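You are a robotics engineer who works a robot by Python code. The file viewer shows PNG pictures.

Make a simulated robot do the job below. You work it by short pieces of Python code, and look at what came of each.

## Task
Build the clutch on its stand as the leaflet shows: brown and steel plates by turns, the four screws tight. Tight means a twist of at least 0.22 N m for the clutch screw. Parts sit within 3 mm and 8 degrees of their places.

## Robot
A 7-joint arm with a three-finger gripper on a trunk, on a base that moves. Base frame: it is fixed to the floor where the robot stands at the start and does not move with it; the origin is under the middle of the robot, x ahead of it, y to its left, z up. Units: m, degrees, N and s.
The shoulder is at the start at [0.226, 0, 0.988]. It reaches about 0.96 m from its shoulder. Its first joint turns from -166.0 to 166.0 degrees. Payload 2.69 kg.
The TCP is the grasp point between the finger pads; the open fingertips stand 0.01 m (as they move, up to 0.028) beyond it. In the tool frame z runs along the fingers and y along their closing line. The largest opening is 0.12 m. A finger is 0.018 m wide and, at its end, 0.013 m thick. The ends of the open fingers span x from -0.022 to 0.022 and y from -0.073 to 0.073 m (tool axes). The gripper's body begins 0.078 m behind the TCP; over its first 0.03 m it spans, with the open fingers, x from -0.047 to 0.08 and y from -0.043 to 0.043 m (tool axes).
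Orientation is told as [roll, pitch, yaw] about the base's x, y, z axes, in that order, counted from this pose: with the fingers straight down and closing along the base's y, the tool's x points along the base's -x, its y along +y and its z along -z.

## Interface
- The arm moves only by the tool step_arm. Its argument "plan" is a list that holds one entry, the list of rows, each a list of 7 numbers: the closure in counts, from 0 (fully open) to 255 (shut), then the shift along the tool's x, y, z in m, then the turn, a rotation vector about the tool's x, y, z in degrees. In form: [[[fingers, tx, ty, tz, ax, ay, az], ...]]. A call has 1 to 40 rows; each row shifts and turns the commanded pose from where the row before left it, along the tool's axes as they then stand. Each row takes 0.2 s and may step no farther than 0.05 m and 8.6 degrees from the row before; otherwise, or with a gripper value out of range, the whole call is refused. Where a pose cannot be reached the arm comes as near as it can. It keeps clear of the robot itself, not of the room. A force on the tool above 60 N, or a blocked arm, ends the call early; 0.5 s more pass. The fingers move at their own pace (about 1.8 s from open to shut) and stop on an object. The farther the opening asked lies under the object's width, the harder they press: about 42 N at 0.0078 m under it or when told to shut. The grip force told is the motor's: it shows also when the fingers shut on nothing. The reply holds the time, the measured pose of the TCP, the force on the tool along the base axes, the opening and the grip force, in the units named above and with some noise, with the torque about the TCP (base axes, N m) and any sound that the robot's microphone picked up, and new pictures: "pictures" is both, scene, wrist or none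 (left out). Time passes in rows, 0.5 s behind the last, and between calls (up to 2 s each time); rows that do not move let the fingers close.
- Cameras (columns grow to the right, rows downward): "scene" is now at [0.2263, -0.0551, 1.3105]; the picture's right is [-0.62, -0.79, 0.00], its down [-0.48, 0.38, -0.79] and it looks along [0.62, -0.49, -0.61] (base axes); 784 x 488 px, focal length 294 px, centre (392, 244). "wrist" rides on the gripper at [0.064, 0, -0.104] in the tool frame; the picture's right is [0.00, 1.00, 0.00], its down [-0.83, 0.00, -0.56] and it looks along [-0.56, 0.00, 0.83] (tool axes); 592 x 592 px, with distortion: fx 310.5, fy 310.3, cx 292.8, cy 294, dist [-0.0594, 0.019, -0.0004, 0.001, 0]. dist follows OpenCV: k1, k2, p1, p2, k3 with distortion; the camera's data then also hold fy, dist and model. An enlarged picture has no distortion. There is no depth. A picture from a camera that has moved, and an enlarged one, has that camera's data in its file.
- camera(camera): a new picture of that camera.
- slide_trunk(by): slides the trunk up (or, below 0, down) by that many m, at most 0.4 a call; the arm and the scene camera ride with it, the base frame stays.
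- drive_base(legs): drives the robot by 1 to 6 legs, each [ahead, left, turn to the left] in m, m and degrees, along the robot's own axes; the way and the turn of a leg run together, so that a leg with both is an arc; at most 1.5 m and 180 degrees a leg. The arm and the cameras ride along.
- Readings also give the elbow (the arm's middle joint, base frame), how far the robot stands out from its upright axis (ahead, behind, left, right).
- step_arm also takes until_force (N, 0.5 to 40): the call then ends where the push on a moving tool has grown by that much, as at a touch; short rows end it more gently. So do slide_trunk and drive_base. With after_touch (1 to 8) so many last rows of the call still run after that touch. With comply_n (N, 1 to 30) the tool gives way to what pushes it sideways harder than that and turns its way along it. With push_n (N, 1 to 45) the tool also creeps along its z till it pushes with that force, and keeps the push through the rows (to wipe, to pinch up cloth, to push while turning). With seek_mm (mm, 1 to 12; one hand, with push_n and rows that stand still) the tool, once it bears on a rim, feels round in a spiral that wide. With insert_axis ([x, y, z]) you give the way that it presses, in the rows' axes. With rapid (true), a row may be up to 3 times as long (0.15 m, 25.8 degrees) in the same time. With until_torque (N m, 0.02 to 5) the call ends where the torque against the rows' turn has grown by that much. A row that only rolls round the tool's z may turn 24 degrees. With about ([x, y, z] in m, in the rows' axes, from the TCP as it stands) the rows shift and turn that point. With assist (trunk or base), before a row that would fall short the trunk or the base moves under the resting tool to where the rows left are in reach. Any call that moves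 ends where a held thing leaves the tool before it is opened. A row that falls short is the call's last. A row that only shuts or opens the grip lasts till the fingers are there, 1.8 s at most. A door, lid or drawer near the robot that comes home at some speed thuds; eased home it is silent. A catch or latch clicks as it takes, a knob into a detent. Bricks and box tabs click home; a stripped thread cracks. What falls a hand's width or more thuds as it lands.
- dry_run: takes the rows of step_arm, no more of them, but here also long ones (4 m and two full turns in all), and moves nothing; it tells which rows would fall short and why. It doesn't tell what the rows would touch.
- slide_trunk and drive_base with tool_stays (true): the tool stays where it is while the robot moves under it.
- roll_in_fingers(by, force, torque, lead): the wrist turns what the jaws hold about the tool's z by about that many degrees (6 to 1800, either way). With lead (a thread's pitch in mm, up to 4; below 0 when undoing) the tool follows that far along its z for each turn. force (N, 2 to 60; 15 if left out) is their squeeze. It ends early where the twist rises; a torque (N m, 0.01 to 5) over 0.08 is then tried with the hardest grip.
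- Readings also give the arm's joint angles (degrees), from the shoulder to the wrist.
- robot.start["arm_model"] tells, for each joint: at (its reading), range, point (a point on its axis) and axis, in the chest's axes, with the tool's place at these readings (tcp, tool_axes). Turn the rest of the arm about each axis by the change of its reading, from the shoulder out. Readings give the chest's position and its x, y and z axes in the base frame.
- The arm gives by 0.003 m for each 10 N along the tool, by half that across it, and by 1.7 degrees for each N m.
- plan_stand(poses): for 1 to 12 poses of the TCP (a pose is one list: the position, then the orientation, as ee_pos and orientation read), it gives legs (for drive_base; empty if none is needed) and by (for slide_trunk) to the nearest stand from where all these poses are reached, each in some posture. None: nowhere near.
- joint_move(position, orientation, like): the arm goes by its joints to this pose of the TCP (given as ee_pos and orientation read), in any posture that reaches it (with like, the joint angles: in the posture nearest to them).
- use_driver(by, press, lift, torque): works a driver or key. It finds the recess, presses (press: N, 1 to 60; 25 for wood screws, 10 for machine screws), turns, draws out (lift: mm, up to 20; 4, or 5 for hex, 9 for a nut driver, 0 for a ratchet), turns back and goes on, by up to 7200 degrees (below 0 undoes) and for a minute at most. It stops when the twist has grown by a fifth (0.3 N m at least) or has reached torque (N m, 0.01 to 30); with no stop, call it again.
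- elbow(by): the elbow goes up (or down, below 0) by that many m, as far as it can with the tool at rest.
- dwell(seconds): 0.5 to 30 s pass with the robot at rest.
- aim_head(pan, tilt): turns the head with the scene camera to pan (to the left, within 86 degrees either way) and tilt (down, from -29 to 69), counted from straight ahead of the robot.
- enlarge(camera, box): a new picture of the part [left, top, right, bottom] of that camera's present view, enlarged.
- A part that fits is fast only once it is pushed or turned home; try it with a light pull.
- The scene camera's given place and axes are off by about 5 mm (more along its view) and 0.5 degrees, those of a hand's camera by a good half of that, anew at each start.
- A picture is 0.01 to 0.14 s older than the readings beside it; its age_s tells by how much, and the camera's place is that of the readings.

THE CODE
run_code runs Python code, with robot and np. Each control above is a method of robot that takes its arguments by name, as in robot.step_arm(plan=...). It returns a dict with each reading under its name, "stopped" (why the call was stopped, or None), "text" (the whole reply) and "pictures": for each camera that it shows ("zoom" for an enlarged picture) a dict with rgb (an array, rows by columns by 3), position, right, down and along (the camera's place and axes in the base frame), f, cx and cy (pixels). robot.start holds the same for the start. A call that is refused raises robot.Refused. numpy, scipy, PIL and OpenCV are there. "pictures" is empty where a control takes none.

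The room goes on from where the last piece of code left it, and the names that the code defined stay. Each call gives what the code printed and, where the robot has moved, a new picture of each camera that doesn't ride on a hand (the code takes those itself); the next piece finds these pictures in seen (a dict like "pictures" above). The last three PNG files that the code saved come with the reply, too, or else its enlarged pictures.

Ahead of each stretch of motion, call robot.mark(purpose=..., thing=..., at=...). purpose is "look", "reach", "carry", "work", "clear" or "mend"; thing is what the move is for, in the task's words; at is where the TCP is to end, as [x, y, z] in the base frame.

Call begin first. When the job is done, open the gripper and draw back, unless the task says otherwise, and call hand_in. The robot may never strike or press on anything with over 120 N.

Request:
begin()

```text
The code runs in /workdir/runs/start0.
clock: 0.0
ee_pos: [0.2633, -0.428, 1.0439]
orientation: [-0.1, -0.1, 0.0]
wrist_force: [0.6, -0.5, 0.1]
wrist_torque: [-0.05, -0.03, 0.02]
opening: 0.1204
gripper_force: 0.0
joint angles: [24.8, 122.2, 70.5, 99.3, 54.3, 101.1, 46.6]
elbow: [0.4816, -0.154, 1.1882]
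trunk travel left (down, up): [-0.565, 0.048]
robot x, y, heading: [0.0005, -0.0025, -0.3]
stands out: [0.56, 0.306, 0.306, 0.51]
chest position: [0.1259, 0.0005, 0.9873]
chest axes: [[1.0, 0.0, 0.0], [0.0, 1.0, 0.0], [0.0, 0.0, 1.0]]
head pan, tilt: [-38.1, 37.6]
at 0 s; pictures: scene
```

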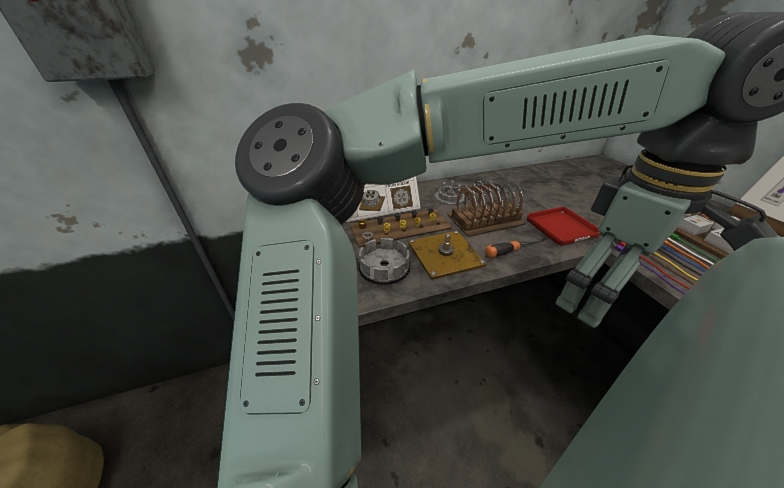

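```python
print(robot.start.keys())
print(robot.start['text'] if 'text' in robot.start else '')
print(robot.start['arm_model'])
z=robot.enlarge(camera='scene',box=[340,160,620,300])
z=robot.enlarge(camera='scene',box=[340,165,450,235])
w=robot.camera(camera='wrist')
from PIL import Image
Image.fromarray(w['pictures']['wrist']['rgb']).save('w.png')
```

```text
dict_keys(['stopped', 'text', 'clock', 'ee_pos', 'orientation', 'wrist_force', 'wrist_torque', 'opening', 'gripper_force', 'joint angles', 'elbow', 'trunk travel left (down, up)', 'robot x, y, heading', 'stands out', 'chest position', 'chest axes', 'head pan, tilt', 'pictures', 'arm_model'])
clock: 0.0
ee_pos: [0.2633, -0.428, 1.0439]
orientation: [-0.1, -0.1, 0.0]
wrist_force: [0.6, -0.5, 0.1]
wrist_torque: [-0.05, -0.03, 0.02]
opening: 0.1204
gripper_force: 0.0
joint angles: [24.8, 122.2, 70.5, 99.3, 54.3, 101.1, 46.6]
elbow: [0.4816, -0.154, 1.1882]
trunk travel left (down, up): [-0.565, 0.048]
robot x, y, heading: [0.0005, -0.0025, -0.3]
stands out: [0.56, 0.306, 0.306, 0.51]
chest position: [0.1259, 0.0005, 0.9873]
chest axes: [[1.0, 0.0, 0.0], [0.0, 1.0, 0.0], [0.0, 0.0, 1.0]]
head pan, tilt: [-38.1, 37.6]
{'at': [24.78, 122.24, 70.48, 99.33, 54.3, 101.08, 46.64], 'range': [[-164.0, 164.0], [-66.0, 124.0], [-147.0, 147.0], [2.0, 147.0], [-164.0, 164.0], [-115.0, 115.0], [-172.0, 172.0]], 'point': [[0.1, 0.0, 0.1], [0.1, 0.0, 0.0], [0.1829, -0.0383, 0.0576], [0.3568, -0.1552, 0.202], [0.3027, -0.2541, 0.2444], [0.1377, -0.4287, 0.2915], [0.1377, -0.4287, 0.2215]], 'axis': [[0.0, 0.0, -1.0], [-0.4191, -0.9079, 0.0], [0.7679, -0.3545, 0.5335], [0.3165, -0.5142, -0.7972], [-0.6741, -0.7132, 0.1924], [0.7267, -0.6869, -0.0004], [-0.0005, 0.0001, -1.0]], 'slides': [False, False, False, False, False, False, False],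 'tcp': [0.1376, -0.4287, 0.0561], 'tool_axes': [[-1.0, 0.0004, 0.0005], [0.0004, 1.0, 0.0001], [-0.0005, 0.0001, -1.0]]}
at 0 s; pictures: w.png
```

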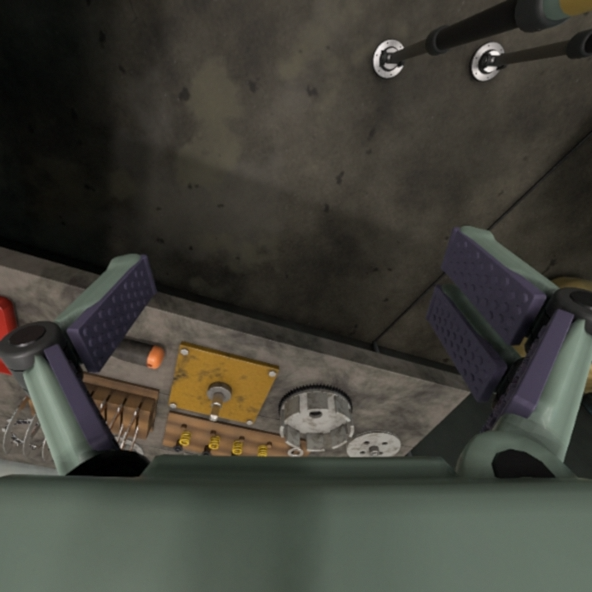

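```python
def save(r,name,cam=None):
    p=r['pictures'] if 'pictures' in r else r
    k=cam or list(p.keys())[0]
    Image.fromarray(p[k]['rgb']).save(name); return p[k]
z1=save(robot.enlarge(camera='scene',box=[340,160,620,300]),'z1.png')
z2=save(robot.enlarge(camera='scene',box=[340,165,450,235]),'z2.png')
z3=save(robot.enlarge(camera='wrist',box=[140,320,420,480]),'z3.png')
print({k:v for k,v in z1.items() if k!='rgb'}, z1['rgb'].shape)
print({k:v for k,v in w['pictures']['wrist'].items() if k!='rgb'})
```

```text
{'position': array([ 0.2263, -0.0551,  1.3105]), 'right': array([-0.6167, -0.7872,  0.    ]), 'down': array([-0.4798,  0.3759, -0.7928]), 'along': array([ 0.6241, -0.4889, -0.6095]), 'f': 821.8, 'cx': 145.6, 'cy': 283.2, 'age_s': 0.031} (488, 784, 3)
{'position': array([ 0.1986, -0.4284,  1.1476]), 'right': array([-5.3e-03,  1.0e+00, -3.0e-04]), 'down': array([0.8321, 0.0046, 0.5546]), 'along': array([ 0.5546,  0.0027, -0.8321]), 'f': 310.5, 'cx': 292.8, 'cy': 294.0, 'fy': 310.3, 'dist': array([-0.0594,  0.019 , -0.0004,  0.001 ,  0.    ]), 'model': 'radial', 'age_s': 0.046}
at 0 s; pictures: z1.png, z2.png, z3.png
```

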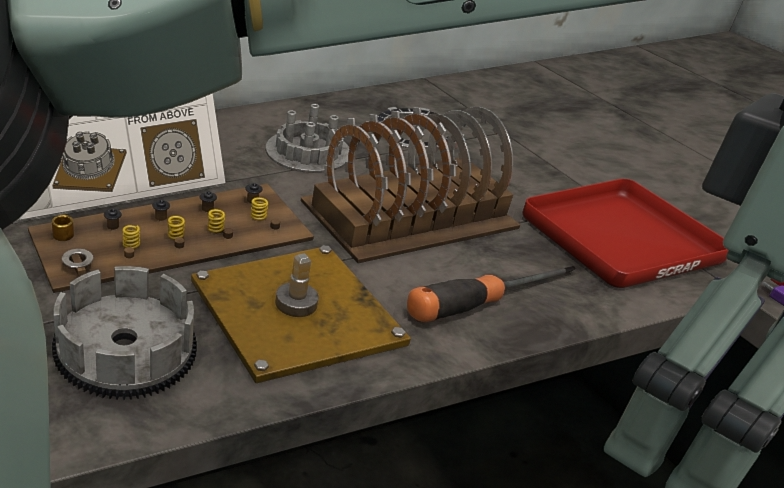

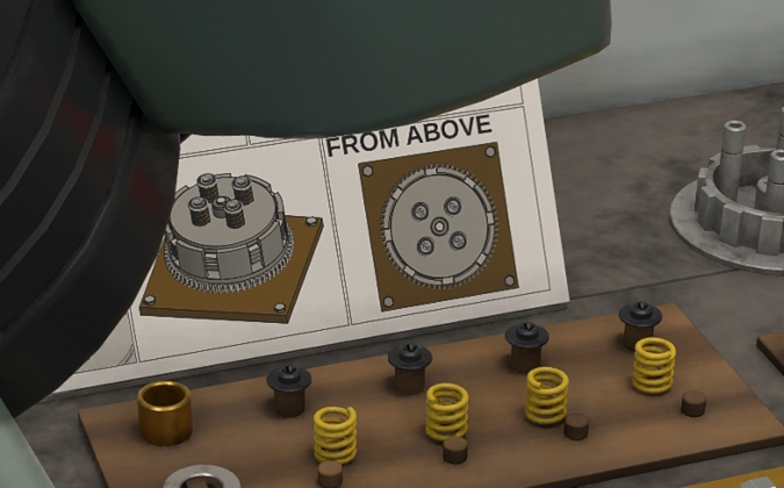

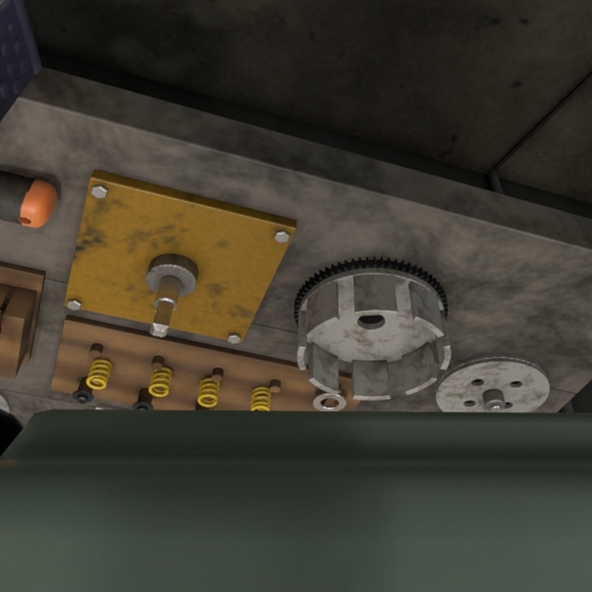

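```python
import cv2
from scipy.spatial.transform import Rotation as Rot
np.set_printoptions(precision=4,suppress=True,linewidth=150)
def ray(p,u,v):
    if 'dist' in p and p['dist'] is not None and np.any(p['dist']):
        K=np.array([[p['f'],0,p['cx']],[0,p.get('fy',p['f']),p['cy']],[0,0,1]])
        x,y=cv2.undistortPoints(np.array([[[u,v]]],float),K,np.array(p['dist'],float))[0,0]
    else:
        x=(u-p['cx'])/p['f']; y=(v-p['cy'])/p.get('fy',p['f'])
    d=np.array(p['along'])+x*np.array(p['right'])+y*np.array(p['down'])
    return np.array(p['position'],float),d/np.linalg.norm(d)
def onz(p,u,v,z):
    o,d=ray(p,u,v); return o+d*(z-o[2])/d[2]
def tri(*obs):
    A=np.zeros((3,3));b=np.zeros(3);rs=[ray(*o) for o in obs]
    for o,d in rs:
        M=np.eye(3)-np.outer(d,d);A+=M;b+=M@o
    X=np.linalg.solve(A,b)
    return X,[round(float(np.linalg.norm(np.cross(X-o,d))),4) for o,d in rs]
def proj(p,X):
    X=np.atleast_2d(np.array(X,float))-np.array(p['position'])
    x=X@np.array(p['right']);y=X@np.array(p['down']);z=X@np.array(p['along'])
    x=x/z;y=y/z
    if 'dist' in p and p['dist'] is not None and np.any(p['dist']):
        k1,k2,p1,p2,k3=p['dist'];r2=x*x+y*y;s=1+k1*r2+k2*r2**2+k3*r2**3
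        x,y=x*s+2*p1*x*y+p2*(r2+2*x*x),y*s+p1*(r2+2*y*y)+2*p2*x*y
    return np.stack([p['cx']+p['f']*x,p['cy']+p.get('fy',p['f'])*y],1)
for a,b in [((262,365),(282,237)),((398,331),(99,191)),((325,249),(74,305)),((202,274),(234,339)),((303,258),(160,330)),((124,337),(371,321)),((77,259),(329,402)),((259,201),(98,381))]:
    print(tri((z1,*a),(z3,*b)))
```

```text
(array([ 0.5769, -0.4597,  0.8129]), [0.0026, 0.0026])
(array([ 0.5339, -0.5933,  0.8091]), [0.0034, 0.0034])
(array([ 0.6662, -0.6397,  0.8091]), [0.0027, 0.0027])
(array([ 0.7107, -0.5067,  0.8112]), [0.0029, 0.0029])
(array([ 0.6205, -0.5486,  0.8638]), [0.0028, 0.0028])
(array([ 0.6811, -0.3866,  0.813 ]), [0.0026, 0.0026])
(array([ 0.8084, -0.4214,  0.8131]), [0.0023, 0.0023])
(array([ 0.762 , -0.6347,  0.8218]), [0.0042, 0.0042])
at 0 s; pictures: none, as the robot has not moved
```

```python
s0=robot.start['pictures']['scene']
for uv in [(360,316),(590,255),(650,275),(690,298),(620,160),(420,183),(565,226),(450,190),(487,215),(505,247),(545,240),(385,262),(395,213)]:
    print(uv,onz(s0,*uv,0.80))
print(onz(z3,490,375,0.81),onz(z3,40,70,0.80),onz(z3,590,218,0.80),onz(z3,20,98,0.80),onz(z3,590,250,0.80))
z4=save(robot.enlarge(camera='scene',box=[520,130,784,330]),'z4.png')
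z5=save(robot.enlarge(camera='scene',box=[425,165,535,240]),'z5.png')
z6=save(robot.enlarge(camera='scene',box=[350,215,480,296]),'z6.png')
```

```text
(360, 316) [ 0.5905 -0.2525  0.8   ]
(590, 255) [ 0.3781 -0.8584  0.8   ]
(650, 275) [ 0.2494 -0.8955  0.8   ]
(690, 298) [ 0.1653 -0.8789  0.8   ]
(620, 160) [ 0.603  -1.6669  0.8   ]
(420, 183) [ 0.9896 -0.7922  0.8   ]
(565, 226) [ 0.4903 -0.9434  0.8   ]
(450, 190) [ 0.8765 -0.8409  0.8   ]
(487, 215) [ 0.6798 -0.8056  0.8   ]
(505, 247) [ 0.5419 -0.7066  0.8   ]
(545, 240) [ 0.4899 -0.8263  0.8   ]
(385, 262) [ 0.699  -0.4019  0.8   ]
(395, 213) [ 0.8754 -0.5762  0.8   ]
[ 0.7624 -0.2708  0.81  ] [ 0.4298 -0.6132  0.8   ] [ 0.565  -0.2208  0.8   ] [ 0.4526 -0.6322  0.8   ] [ 0.6015 -0.2121  0.8   ]
at 0 s; pictures: z4.png, z5.png, z6.png
```

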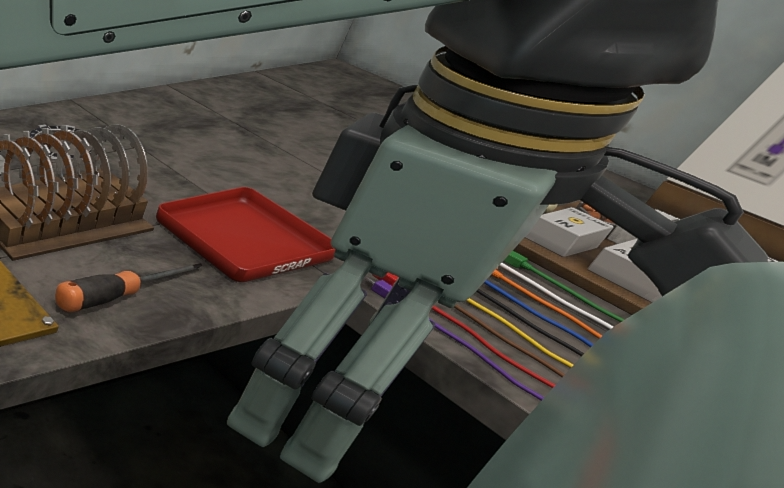

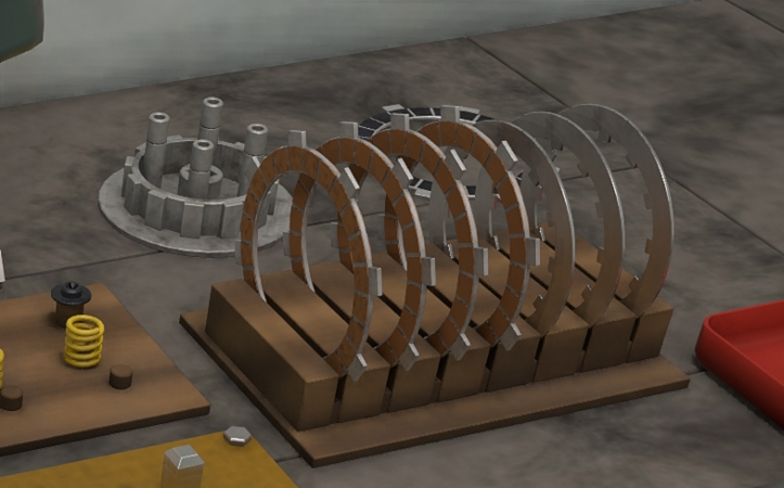

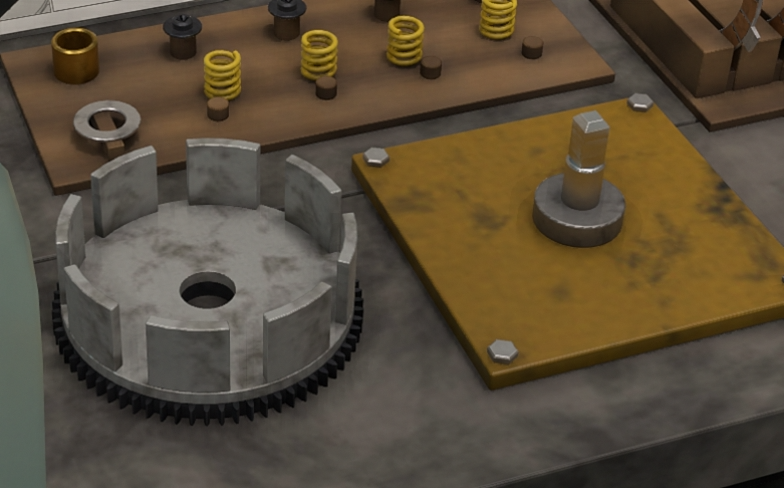

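```python
am=robot.start['arm_model']
Q0=np.array(am['at']);PT=np.array(am['point']);AX=np.array(am['axis']);AX/=np.linalg.norm(AX,axis=1)[:,None]
RNG=np.array(am['range'])
R00=np.diag([-1.,1,-1])
def ori2R(o): return Rot.from_euler('xyz',o,degrees=True).as_matrix()@R00
def R2ori(R): return Rot.from_matrix(R@R00.T).as_euler('xyz',degrees=True)
def fk(q,full=False):
    R=np.eye(3);t=np.zeros(3);pts=[];axs=[]
    for i in range(7):
        pts.append(R@PT[i]+t);axs.append(R@AX[i])
        Ri=Rot.from_rotvec(AX[i]*np.radians(q[i]-Q0[i])).as_matrix()
        t=t+R@(PT[i]-Ri@PT[i]);R=R@Ri
    p=R@np.array(am['tcp'])+t;Rt=R@np.array(am['tool_axes']).T
    return (p,Rt,np.array(pts),np.array(axs)) if full else (p,Rt)
U=np.array([0.952,-0.306,0]);V=np.array([0.306,0.952,0])
def uv(X): return np.array([X@U,X@V,X[2]])
print('hub',uv(onz(z5,200,205,0.803)))
print('rack corners',[uv(onz(z5,*a,0.805)) for a in [(182,316),(314,456),(688,379)]])
print('bush',uv(onz(z6,76,70,0.807)),'leaflet',uv(onz(z2,568,302,0.80)),uv(onz(z2,55,392,0.80)))
T=np.array(robot.start['ee_pos']);R=ori2R(robot.start['orientation'])
print(proj(z4,T+R@np.array([0.064,0,-0.104])),proj(z4,T),proj(z4,T+R@np.array([0,0,-0.078])),proj(z4,T+R@np.array([0,0,-0.165])))
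print(robot.plan_stand.__doc__)
```

```text
hub [ 1.0415 -0.5058  0.803 ]
rack corners [array([ 0.9391, -0.438 ,  0.805 ]), array([ 0.8121, -0.4355,  0.805 ]), array([ 0.8047, -0.6372,  0.805 ])]
bush [ 0.9594 -0.1558  0.807 ] leaflet [ 1.0082 -0.3716  0.8   ] [ 1.0163 -0.1191  0.8   ]
[[667.573  283.4405]] [[354.5416 382.2241]] [[432.9896 259.6645]] [[553.5505  71.3114]]
None
at 0 s; pictures: none, as the robot has not moved
```

```python
tgt=0.2*U-0.34*V
th=np.radians(-17.8+0.3)
Vm=np.array([[np.sin(th)/th,-(1-np.cos(th))/th],[(1-np.cos(th))/th,np.sin(th)/th]])
h0=np.radians(-0.3);R0=np.array([[np.cos(h0),-np.sin(h0)],[np.sin(h0),np.cos(h0)]])
al=np.linalg.solve(Vm,R0.T@(tgt[:2]-np.array([0.0005,-0.0025])))
print(al)
robot.mark(purpose='reach',thing='clutch parts on the bench',at=list(0.463*U-0.768*V+np.array([0,0,1.044])))
r=robot.drive_base(legs=[[float(al[0]),float(al[1]),float(np.degrees(th))]])
print(r['text'])
r=robot.aim_head(pan=5,tilt=48)
print(r['text'])
```

```text
[ 0.1455 -0.3655]
clock: 3.3
ee_pos: [0.2173, -0.8725, 1.0434]
orientation: [0.0, -0.1, -17.1]
wrist_force: [0.0, -0.3, 0.8]
wrist_torque: [0.0, -0.03, 0.02]
opening: 0.1204
gripper_force: 0.0
joint angles: [24.8, 122.2, 70.5, 99.3, 54.3, 101.1, 46.6]
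elbow: [0.5059, -0.6735, 1.1889]
trunk travel left (down, up): [-0.565, 0.048]
robot x, y, heading: [0.0904, -0.3861, -16.9]
stands out: [0.56, 0.306, 0.306, 0.511]
chest position: [0.2111, -0.4218, 0.9877]
chest axes: [[0.9564, -0.2922, 0.0001], [0.2922, 0.9564, 0.0004], [-0.0002, -0.0004, 1.0]]
head pan, tilt: [-38.1, 37.6]
clock: 4.8
ee_pos: [0.2176, -0.872, 1.0435]
orientation: [-0.1, -0.1, -17.1]
wrist_force: [0.8, 0.4, 0.1]
wrist_torque: [-0.01, -0.04, 0.03]
opening: 0.1204
gripper_force: 0.0
joint angles: [24.8, 122.2, 70.5, 99.3, 54.3, 101.1, 46.6]
elbow: [0.5059, -0.6735, 1.1889]
trunk travel left (down, up): [-0.565, 0.048]
robot x, y, heading: [0.0904, -0.3859, -16.9]
stands out: [0.56, 0.306, 0.306, 0.51]
chest position: [0.2113, -0.4214, 0.9877]
chest axes: [[0.9564, -0.292, 0.0], [0.292, 0.9564, 0.0], [0.0, 0.0, 1.0]]
head pan, tilt: [5.0, 48.0]
at 5 s; pictures: scene
```

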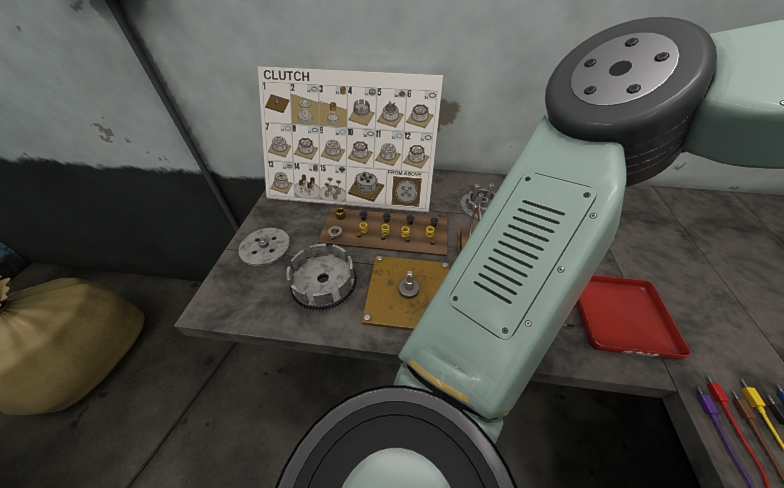

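```python
s1=seen['scene']
a1=save(robot.enlarge(camera='scene',box=[255,62,365,130]),'a1.png')
a2=save(robot.enlarge(camera='scene',box=[340,68,450,136]),'a2.png')
a3=save(robot.enlarge(camera='scene',box=[235,60,475,210]),'a3.png')
```

```text
at 5 s; pictures: a1.png, a2.png, a3.png
```

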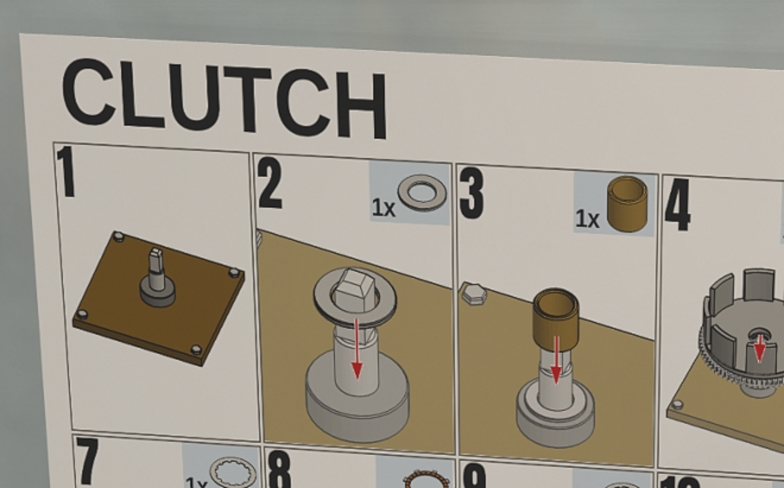

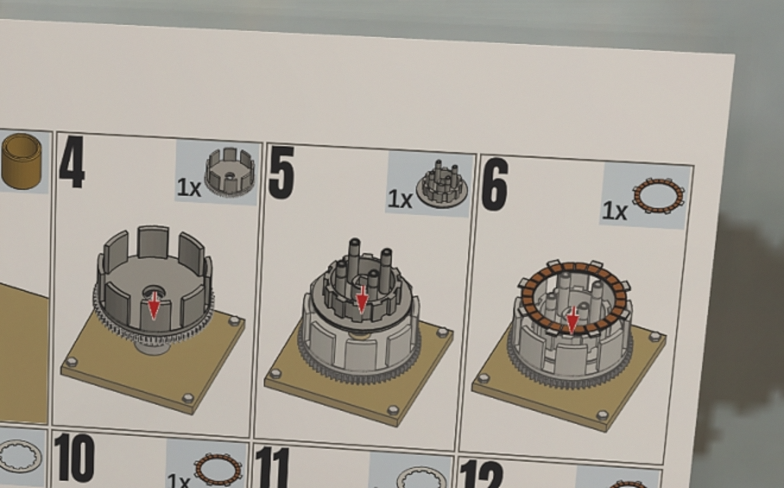

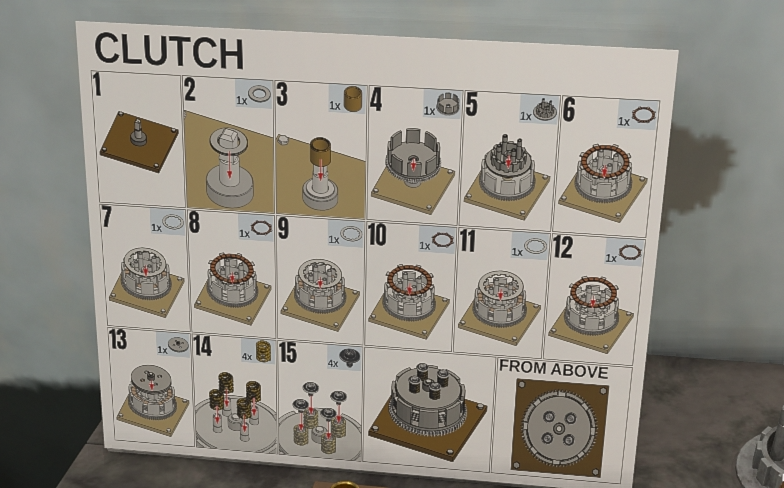

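```python
a4=save(robot.enlarge(camera='scene',box=[255,120,365,202]),'a4.png')
a5=save(robot.enlarge(camera='scene',box=[340,125,450,208]),'a5.png')
a6=save(robot.enlarge(camera='scene',box=[288,158,352,202]),'a6.png')
```

```text
at 5 s; pictures: a4.png, a5.png, a6.png
```

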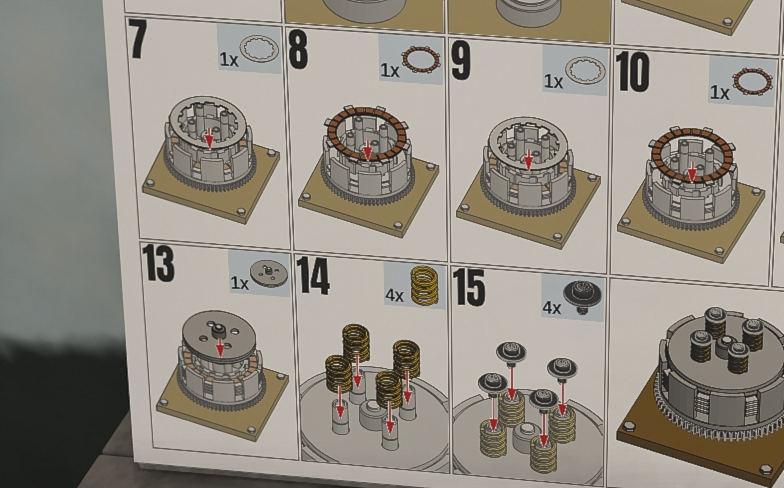

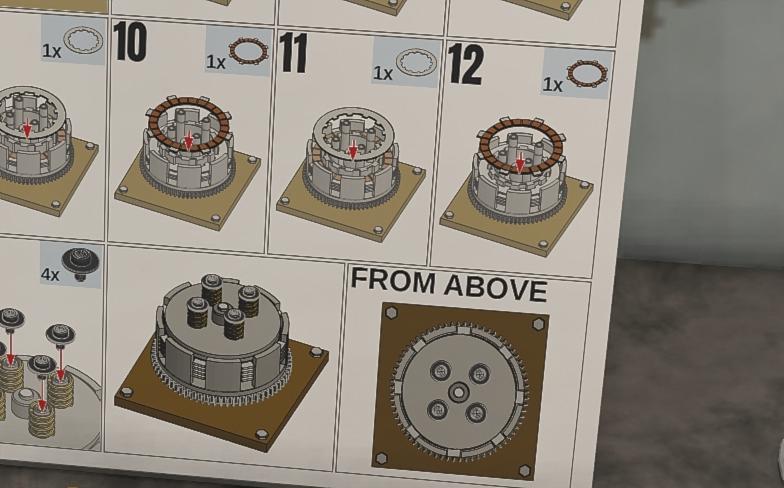

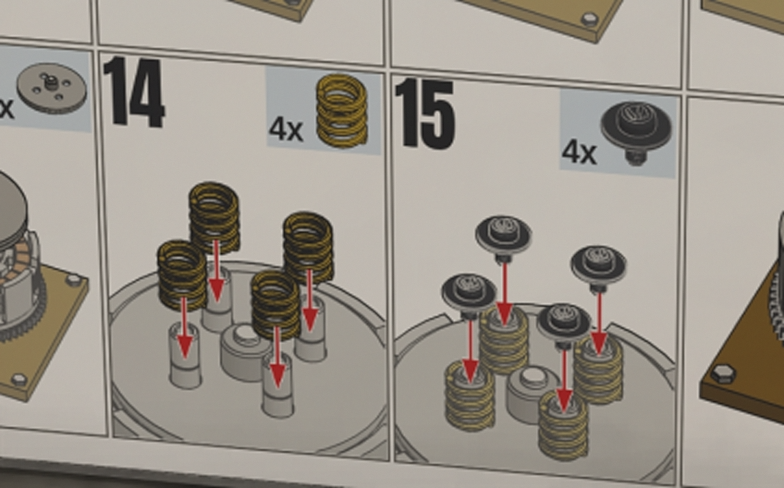

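```python
b1=save(robot.enlarge(camera='scene',box=[318,195,449,276]),'b1.png')
b2=save(robot.enlarge(camera='scene',box=[258,235,389,316]),'b2.png')
b3=save(robot.enlarge(camera='scene',box=[345,250,476,331]),'b3.png')
print({k:v for k,v in s1.items() if k!='rgb'})
```

```text
{'position': array([ 0.3191, -0.4477,  1.2949]), 'right': array([-0.2075, -0.9782,  0.    ]), 'down': array([-0.7269,  0.1542, -0.6692]), 'along': array([ 0.6546, -0.1389, -0.7431]), 'f': 293.5, 'cx': 392.0, 'cy': 244.0, 'age_s': 0.045}
at 5 s; pictures: b1.png, b2.png, b3.png
```

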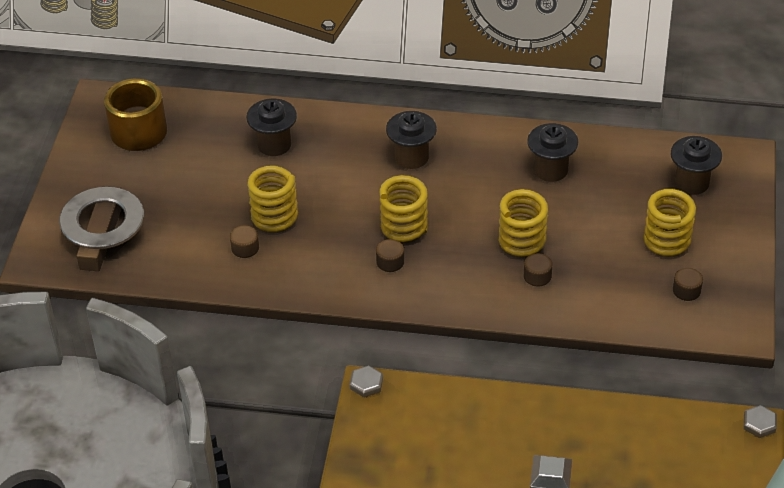

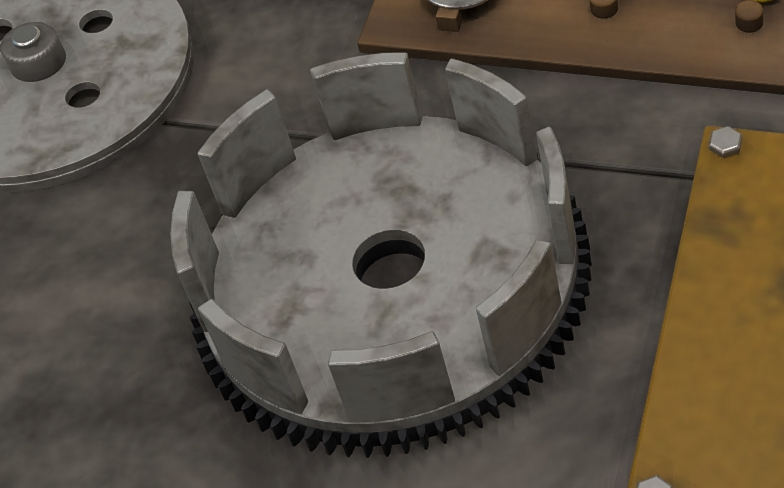

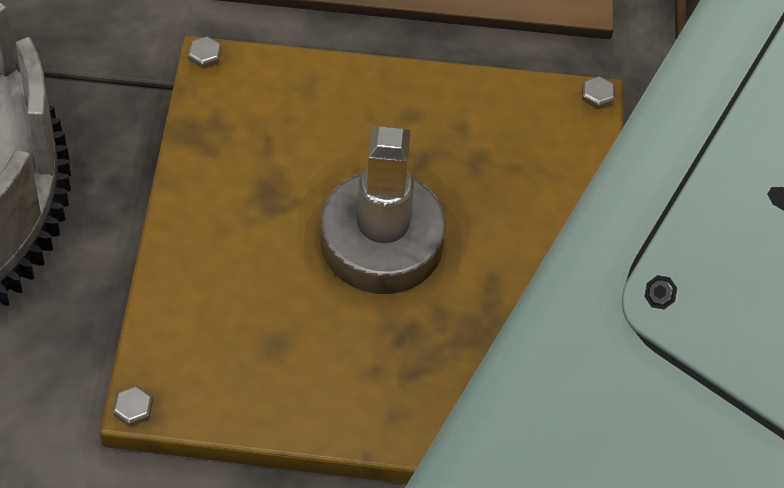

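```python
b4=save(robot.enlarge(camera='scene',box=[210,205,341,286]),'b4.png')
b5=save(robot.enlarge(camera='scene',box=[420,170,551,251]),'b5.png')
w1=save(robot.camera(camera='wrist'),'w1.png')
```

```text
at 5 s; pictures: b4.png, b5.png, w1.png
```

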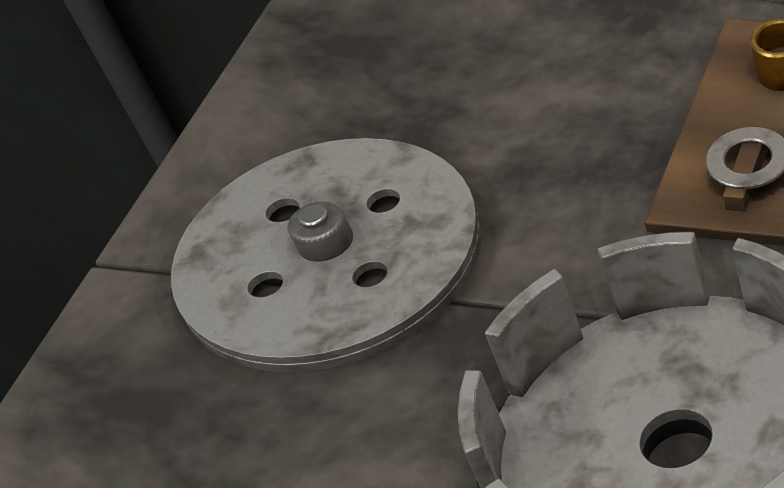

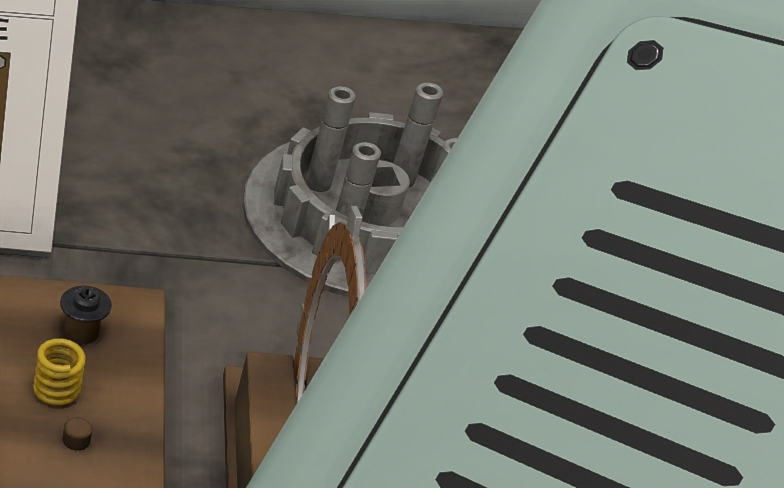

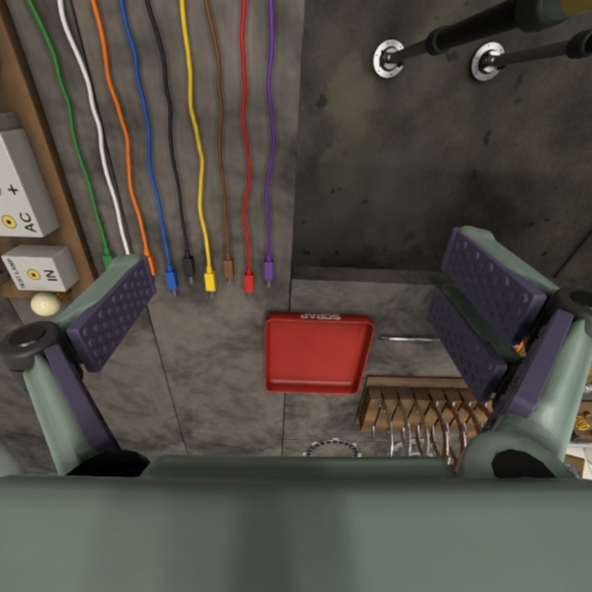

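```python
from scipy.optimize import least_squares
for p in [s0,z1,z2,z4,z5,z6,s1,a1,a2,a3,a4,a5,a6,b1,b2,b3,b4,b5]: p['cam']='scene'
w0=w['pictures']['wrist']
for p in [w0,z3,w1]: p['cam']='wrist'
CAL={'scene':np.zeros(6),'wrist':np.zeros(6)}
def corr(p,c=None):
    c=CAL[p['cam']] if c is None else c
    A=np.stack([p['right'],p['down'],p['along']],1).astype(float)
    u_,_,vt=np.linalg.svd(A);A=u_@vt
    q={k:v for k,v in p.items()}
    q['position']=np.array(p['position'])+A@c[:3]
    A2=A@Rot.from_rotvec(c[3:]).as_matrix()
    q['right'],q['down'],q['along']=A2.T
    return q
OBS={
'boltNL':[(z6,502,350),(b3,133,403),(z3,282,237)],
'boltFL':[(z6,375,155),(b3,204,49),(z3,234,339)],
'boltFR':[(z6,639,100),(b3,598,89),(z3,74,305)],
'shaft':[(z6,590,120),(b3,390,135),(z3,160,331)],
'bush':[(z6,75,40),(b1,133,96)],
'washer':[(z6,107,120),(b1,102,216),(z3,329,402)],
'bhole':[(z6,208,289),(b2,389,259),(z3,371,319)],
'scr1':[(z2,290,369),(b1,271,106)],
'scr2':[(z2,410,348),(b1,411,118)],
'scr3':[(z2,528,327),(b1,553,131)],
'scr4':[(z2,642,306),(b1,697,144)],
'peg1':[(z6,218,104),(b1,244,236)],
'peg2':[(z6,326,82),(b1,390,250)],
'peg3':[(z6,431,63),(b1,538,264)],
'peg4':[(z6,533,43),(b1,688,278)],
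'post1':[(z5,158,118),(b5,341,94)],
'post2':[(z5,212,102),(b5,429,90)],
'post3':[(z5,202,145),(b5,366,150)],
'ppknob':[(b4,313,215),(z3,494,406)],
}
def ba(OBS,verbose=True,sig=None):
    names=list(OBS)
    X0=np.array([tri(*[(corr(o[0]),o[1],o[2]) for o in OBS[n]])[0] for n in names])
    def res(x):
        cs={'scene':x[:6],'wrist':x[6:12]};X=x[12:].reshape(-1,3)
        r=[x[:3]/np.array([.003,.003,.005]),x[3:6]/np.radians(.4),x[6:9]/np.array([.002,.002,.003]),x[9:12]/np.radians(.25)]
        for n,Xi in zip(names,X):
            for o in OBS[n]:
                p=o[0];s=max(1.0,p['f']*0.0008)
                r.append((proj(corr(p,cs[p['cam']]),Xi)[0]-np.array(o[1:3]))/s)
        return np.concatenate(r)
    x0=np.concatenate([CAL['scene'],CAL['wrist'],X0.ravel()])
    s=least_squares(res,x0,x_scale=0.001,loss='soft_l1',f_scale=2)
    CAL['scene']=s.x[:6];CAL['wrist']=s.x[6:12]
    P=dict(zip(names,s.x[12:].reshape(-1,3)))
    if verbose:
        for k in CAL: print(k,CAL[k][:3]*1000,np.degrees(CAL[k][3:]))
        for n in names: print(n,P[n],[np.round(proj(corr(o[0]),P[n])[0]-np.array(o[1:3]),1).tolist() for o in OBS[n]])
    return P
P=ba(OBS)
```

```text
scene [-0.1566  2.5098 -0.9645] [-0.1513  0.1271 -0.0445]
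wrist [ 0.0158  0.7561 -0.3103] [-0.1196  0.1437 -0.0553]
boltNL [ 0.5738 -0.4574  0.8145] [[0.2, -0.3], [-0.3, -0.2], [-0.1, -0.5]]
boltFL [ 0.7033 -0.5027  0.8152] [[0.4, 0.1], [-0.0, -0.4], [0.3, -0.3]]
boltFR [ 0.6581 -0.6327  0.8147] [[0.3, 0.6], [0.4, -0.4], [0.6, 0.3]]
shaft [ 0.6173 -0.5455  0.8659] [[-1.2, -1.2], [-0.0, 1.2], [-0.5, 0.0]]
bush [ 0.8539 -0.4369  0.8275] [[-0.1, -0.2], [0.1, 0.2]]
washer [ 0.8001 -0.4188  0.8175] [[0.2, -0.0], [-0.2, -0.3], [-0.0, -0.3]]
bhole [ 0.6755 -0.3847  0.8154] [[0.1, 1.1], [0.0, -0.1], [-0.3, 0.9]]
scr1 [ 0.8348 -0.4894  0.8294] [[0.0, 0.0], [-0.0, -0.0]]
scr2 [ 0.8174 -0.542   0.8286] [[-0.2, -0.4], [0.1, 0.3]]
scr3 [ 0.7983 -0.5944  0.829 ] [[-0.3, -0.5], [0.1, 0.4]]
scr4 [ 0.7793 -0.6466  0.8295] [[-0.2, -0.3], [0.1, 0.2]]
peg1 [ 0.7811 -0.4703  0.8148] [[0.1, 0.2], [-0.1, -0.2]]
peg2 [ 0.7624 -0.5227  0.8151] [[0.5, 0.7], [-0.2, -0.6]]
peg3 [ 0.7442 -0.5754  0.8146] [[-0.0, -0.1], [0.0, 0.0]]
peg4 [ 0.7252 -0.6277  0.8153] [[-0.2, -0.3], [0.1, 0.2]]
post1 [ 0.8489 -0.7751  0.8528] [[-0.0, -0.0], [0.0, 0.0]]
post2 [ 0.8435 -0.8113  0.8533] [[0.2, 0.2], [-0.1, -0.2]]
post3 [ 0.8129 -0.7705  0.8527] [[0.0, 0.0], [-0.0, -0.0]]
ppknob [ 0.7969 -0.2622  0.8229] [[0.2, -0.0], [0.3, 0.0]]
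at 5 s; pictures: none, as the robot has not moved
```

```python
HD=-19.3
U=np.array([np.cos(np.radians(HD)),np.sin(np.radians(HD)),0]);V=np.array([-U[1],U[0],0]);Z=np.array([0,0,1.])
def circ(c,r,n=Z,N=360,a0=0,a1=360):
    n=np.array(n,float);n/=np.linalg.norm(n)
    e1=np.cross(V,n) if abs(n@V)<0.9 else np.cross(n,Z)
    e1/=np.linalg.norm(e1);e2=np.cross(n,e1)
    t=np.radians(np.linspace(a0,a1,N))
    return np.array(c)+r*(np.outer(np.cos(t),e1)+np.outer(np.sin(t),e2))
def fitcirc(obs,c0,r0,n=Z,fixz=None,fixr=None):
    def res(x):
        c=x[:3].copy();r=x[3]
        out=[]
        for p,pts in obs:
            q=corr(p)
            for u_,v_ in pts:
                o,d=ray(q,u_,v_);X=o+d*((c-o)@n)/(d@n)
                out.append((np.linalg.norm(X-c)-r)*1000)
        if fixz is not None: out.append((x[2]-fixz)*1e5)
        if fixr is not None: out.append((x[3]-fixr)*1e5)
        return out
    s=least_squares(res,[*c0,r0],x_scale=.001)
    return s.x,np.round(np.sqrt(np.mean(np.square(s.fun))),2)
def show(p,name,curves=(),pts=(),crop=None,scale=1):
    q=corr(p);im=p['rgb'].copy()
    if crop is None: crop=[0,0,im.shape[1],im.shape[0]]
    im=im[crop[1]:crop[3],crop[0]:crop[2]]
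    im=np.ascontiguousarray(cv2.resize(im,None,fx=scale,fy=scale,interpolation=cv2.INTER_CUBIC))
    T=lambda a:((a-np.array(crop[:2])+0.5)*scale-0.5)
    cols=[(255,0,0),(0,255,0),(0,160,255),(255,0,255),(255,255,0),(0,255,255)]
    for i,c in enumerate(curves):
        a=T(proj(q,c));cv2.polylines(im,[np.round(a*16).astype(np.int32)],False,cols[i%6],1,cv2.LINE_AA,4)
    for i,X in enumerate(pts):
        a=T(proj(q,X))[0];cv2.drawMarker(im,(int(round(a[0])),int(round(a[1]))),cols[i%6],cv2.MARKER_CROSS,9,1)
    if name: Image.fromarray(im).save(name)
    return im
# basket outer top corners
print('basket top',fitcirc([(b2,[(311,68),(406,53),(452,60),(524,96),(551,127),(437,345),(330,364),(277,355),(198,308),(179,271),(176,193),(198,151),(268,91)]),(z6,[(147,327),(229,328),(268,319),(332,290),(356,214),(291,155),(259,143),(189,141),(153,147),(92,176),(66,272),(112,311)])],[0.6755,-0.385,0.845],0.056))
print('basket hole',fitcirc([(b2,[(353,262),(425,255),(392,230),(386,288)]),(z6,[(180,290),(236,288),(208,271),(208,308)])],P['bhole'],0.01))
print('washer out',fitcirc([(b1,[(61,218),(144,214),(106,187),(99,246)]),(z6,[(74,121),(140,119),(107,101),(107,139)])],P['washer'],0.014))
print('washer in',fitcirc([(b1,[(78,217),(125,214),(104,199),(100,233)]),(z6,[(88,120),(126,119),(107,109),(107,131)])],P['washer'],0.008))
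print('bush out',fitcirc([(b1,[(105,98),(161,96),(135,78),(132,115)]),(z6,[(52,41),(98,40),(75,28),(75,53)])],P['bush'],0.01))
print('boss',fitcirc([(b3,[(321,226),(445,226),(382,276),(340,186),(428,186)]),(z6,[(533,201),(625,203),(579,231),(550,178)])],[0.6173,-0.5455,0.823],0.018))
print('pp',fitcirc([(b4,[(171,272),(476,215),(360,138),(280,357),(220,187),(420,308)]),(z3,[(436,392),(550,388),(495,358)])],[0.7969,-0.2622,0.81],0.05))
print('hub base',fitcirc([(b5,[(245,197),(270,153),(280,260),(330,287)]),(z5,[(99,200),(130,168),(200,253),(150,245),(280,238)])],[0.828,-0.791,0.81],0.05))
print('table',tri((corr(z6),492,389),(corr(b3),103,445)),'stand top',tri((corr(z6),490,375),(corr(b3),101,430)))
print('board',tri((corr(z6),613,76),(corr(b1),772,358)),tri((corr(z6),613,82),(corr(b1),772,366)))
```

```text
basket top (array([ 0.6754, -0.3847,  0.849 ,  0.0615]), np.float64(0.7))
basket hole (array([ 0.6754, -0.3848,  0.8159,  0.0118]), np.float64(0.1))
washer out (array([ 0.8002, -0.419 ,  0.8173,  0.0156]), np.float64(0.22))
washer in (array([ 0.8   , -0.4187,  0.8176,  0.0089]), np.float64(0.1))
bush out (array([ 0.8541, -0.437 ,  0.8271,  0.0111]), np.float64(0.19))
boss (array([ 0.6162, -0.5454,  0.8212,  0.0201]), np.float64(0.32))
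pp (array([ 0.7989, -0.2605,  0.8067,  0.0545]), np.float64(0.65))
hub base (array([ 0.828 , -0.7909,  0.8042,  0.0531]), np.float64(0.39))
table (array([ 0.5675, -0.4467,  0.8037]), [0.0001, 0.0001]) stand top (array([ 0.5694, -0.4468,  0.8099]), [0.0, 0.0])
board (array([ 0.6894, -0.6494,  0.8054]), [0.0004, 0.0004]) (array([ 0.6889, -0.6497,  0.8018]), [0.0002, 0.0002])
at 5 s; pictures: none, as the robot has not moved
```

```python
def uv(X): X=np.array(X); return np.array([X@U,X@V,X[2]])
def xy(u,v,z): return u*U+v*V+z*Z
c=corr(s1)
BL=onz(c,266,197,0.802);BR=onz(c,429,211,0.802)
e=(BR-BL)/np.linalg.norm(BR-BL)
o,d=ray(c,258,67);TL=o+d*((BL-o)@e)/(d@e)
o,d=ray(c,443,75);TR=o+d*((BR-o)@e)/(d@e)
print(uv(BL),uv(BR),uv(TL),uv(TR))
for n in P: print(n,uv(P[n]))
from scipy.spatial.transform import Slerp
from scipy.interpolate import CubicSpline, PchipInterpolator
LAST=r
LOG=[]
def pose(r=None):
    r=r or LAST
    return np.array(r['ee_pos'],float),ori2R(r['orientation'])
CMD=list(pose()); GRIP=0
def down(yaw): return ori2R([0,0,yaw])
def rows_from(poses,grips,start=None):
    p,R=start or CMD;rows=[]
    for (p2,R2),g in zip(poses,grips):
        t=R.T@(p2-p);a=Rot.from_matrix(R.T@R2).as_rotvec(degrees=True)
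        rows.append([float(round(g)),*[float(round(x,6)) for x in t],*[float(round(x,4)) for x in a]]);p,R=p2,R2
    return rows
def path(wps,step=0.04,astep=7.5,start=None,ease=True,nmin=1):
    """smooth path through waypoints [(p,R)], returns list of poses and the fraction along waypoints"""
    p0,R0=start or CMD
    ps=np.array([p0]+[np.array(w_[0],float) for w_ in wps]);Rs=Rot.from_matrix([R0]+[w_[1] for w_ in wps])
    seg=np.maximum(np.linalg.norm(np.diff(ps,axis=0),axis=1)/step,(Rs[:-1].inv()*Rs[1:]).magnitude()/np.radians(astep))
    seg=np.maximum(seg,1e-3);s=np.concatenate([[0],np.cumsum(seg)])
    f=PchipInterpolator(s,np.array([uv(p) for p in ps]));sl=Slerp(s,Rs)
    ss=np.linspace(0,s[-1],600);pp=np.array([xy(*a) for a in f(ss)]);RR=sl(ss)
    dl=np.maximum(np.linalg.norm(np.diff(pp,axis=0),axis=1)/step,(RR[:-1].inv()*RR[1:]).magnitude()/np.radians(astep))
    L=np.concatenate([[0],np.cumsum(dl+1e-9)])
    n=max(nmin,int(np.ceil(L[-1]+(1.5 if ease and L[-1]>1 else 0))))
    wgt=np.ones(n)
    if ease and n>=3: wgt[0]=0.55;wgt[-1]=0.35;wgt[-2]=0.75
    cum=np.cumsum(wgt)/wgt.sum()*L[-1]
    sk=np.clip(np.interp(cum,L,ss),0,s[-1])
    return [(xy(*f(x)),sl(x).as_matrix()) for x in sk],np.interp(sk,s,np.arange(len(s)))
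def brief(r):
    p,R=pose(r)
    print('t',r['clock'],'uvz',uv(p),'ori',r['orientation'],'F',r['wrist_force'],'T',r['wrist_torque'],'open',r['opening'],'gf',r['gripper_force'],'q',r['joint angles'],'stopped',r['stopped'])
    known=('clock','ee_pos','orientation','wrist_force','wrist_torque','opening','gripper_force','joint angles','elbow','trunk travel','robot x','stands out','chest','head pan')
    for l in r['text'].split('\n'):
        if not l.startswith(known): print('  >',l)
def run(poses,grips,**kw):
    global LAST,CMD,GRIP
    rows=rows_from(poses,grips)
    r=robot.step_arm(plan=[rows],**kw);LAST=r;LOG.append(r);GRIP=grips[-1]
    if r['stopped'] or any(k in kw for k in ('push_n','comply_n','seek_mm')): CMD=list(pose(r))
    else: CMD=[poses[-1][0].copy(),poses[-1][1].copy()]
    brief(r);p,R=pose(r)
    print('  err mm',np.round(uv(p-poses[-1][0])*1000,1),'deg',np.round(Rot.from_matrix(R@poses[-1][1].T).as_rotvec(degrees=True),2))
    return r
def move(wps,g=None,step=0.04,astep=7.5,dry=False,ease=True,nmin=1,**kw):
    poses,fr=path(wps,step,astep,ease=ease,nmin=nmin)
    if g is None: g=GRIP
    grips=[g(x) if callable(g) else g for x in fr]
    if dry:
        r=robot.dry_run(plan=[rows_from(poses,grips)]);print(len(poses),r['text']);return r
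    return run(poses,grips,**kw)
def snap(cam,box=None,name=None):
    r=robot.camera(camera=cam) if box is None else robot.enlarge(camera=cam,box=[int(round(b)) for b in box])
    p=list(r['pictures'].values())[0];p['cam']=cam;p['tool']=(CMD[0].copy(),CMD[1].copy())
    if name: Image.fromarray(p['rgb']).save(name)
    return p
print(uv(CMD[0]))
wa=uv(P['washer'])
_=move([(xy(0.70,-0.45,1.02),down(HD)),(xy(wa[0]-0.0,wa[1],0.92),down(HD))],g=130,dry=True)
```

```text
[1.0056 0.0862 0.802 ] [ 1.0058 -0.3403  0.802 ] [1.1604 0.0863 1.0604] [ 1.1888 -0.3403  1.0529]
boltNL [ 0.6927 -0.242   0.8145]
boltFL [ 0.83   -0.242   0.8152]
boltFR [ 0.8302 -0.3796  0.8147]
shaft [ 0.7629 -0.3108  0.8659]
bush [ 0.9503 -0.1302  0.8275]
washer [ 0.8935 -0.1308  0.8175]
bhole [ 0.7647 -0.1399  0.8154]
scr1 [ 0.9497 -0.186   0.8294]
scr2 [ 0.9506 -0.2414  0.8286]
scr3 [ 0.9498 -0.2971  0.829 ]
scr4 [ 0.9492 -0.3527  0.8295]
peg1 [ 0.8926 -0.1857  0.8148]
peg2 [ 0.8923 -0.2414  0.8151]
peg3 [ 0.8925 -0.2971  0.8146]
peg4 [ 0.8919 -0.3527  0.8153]
post1 [ 1.0574 -0.451   0.8528]
post2 [ 1.0642 -0.4869  0.8533]
post3 [ 1.0219 -0.4585  0.8527]
ppknob [0.8388 0.0159 0.8229]
[ 0.4936 -0.7511  1.0435]
21 every row is in reach
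at 5 s; pictures: scene
```

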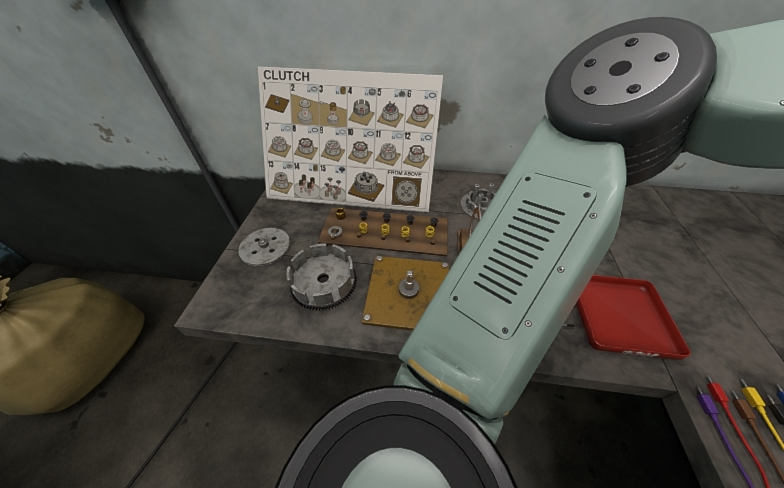

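```python
robot.mark(purpose='reach',thing='washer',at=list(xy(wa[0],wa[1],0.835)))
r=move([(xy(0.72,-0.42,0.99),down(HD))],g=60)
w2=snap('wrist',name='w2.png')
```

```text
t 7.8 uvz [ 0.7188 -0.4195  0.9903] ori [0.4, 0.1, -19.2] F [0.4, 0.2, -0.8] T [-0.02, -0.02, -0.01] open 0.092 gf 0.0 q [-48.9, 107.9, 54.6, 127.5, 53.2, 104.9, 93.1] stopped None
  > joints allow a turn about the tool's z of: [80.0, -270.0]
  err mm [-1.2  0.5  0.3] deg [ 0.41 -0.04  0.1 ]
at 8 s; pictures: scene, w2.png
```

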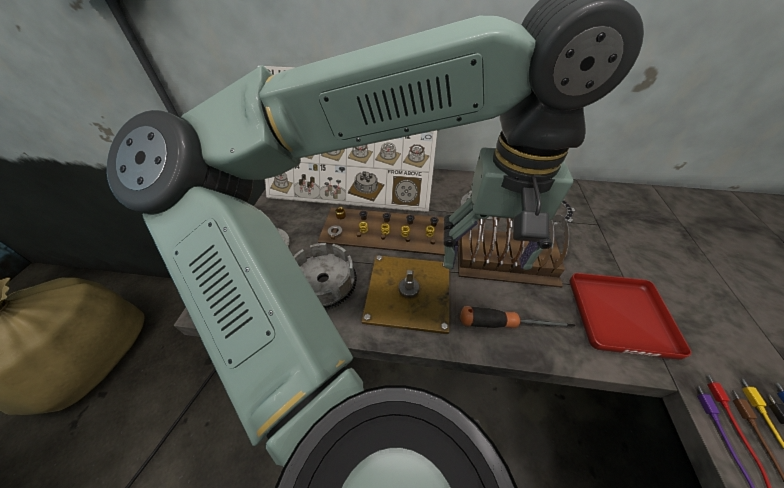

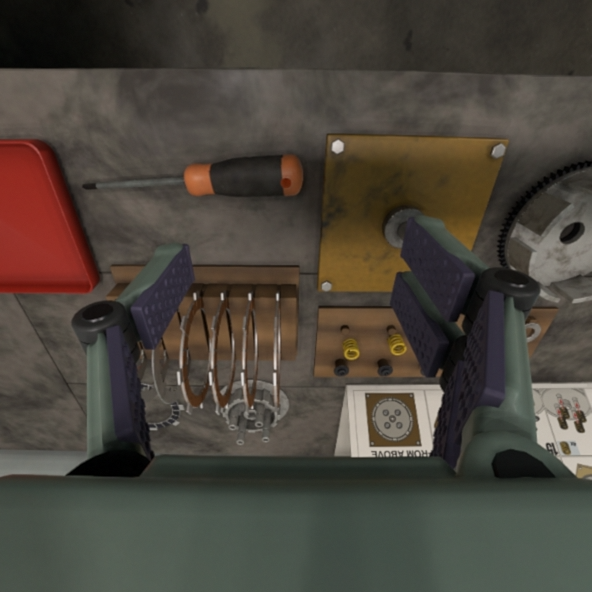

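```python
c1=snap('wrist',[160,275,320,455],'c1.png')
c2=snap('wrist',[300,270,420,390],'c2.png')
c3=snap('wrist',[310,110,530,300],'c3.png')
c4=snap('wrist',[70,110,320,240])
c5=snap('wrist',[205,365,305,455])
c6=snap('scene',[430,200,590,300])
c7=snap('scene',[450,280,590,350])
for p in (c1,c2,c3): print(p['rgb'].shape,p['f'],p['position'],p['age_s'])
```

```text
(592, 592, 3) 995.7 [ 0.4776 -0.6145  1.0961] 0.052
(592, 592, 3) 1509.6 [ 0.4776 -0.6145  1.0961] 0.052
(592, 592, 3) 802.1 [ 0.4776 -0.6145  1.0961] 0.052
at 8 s; pictures: c1.png, c2.png, c3.png
```

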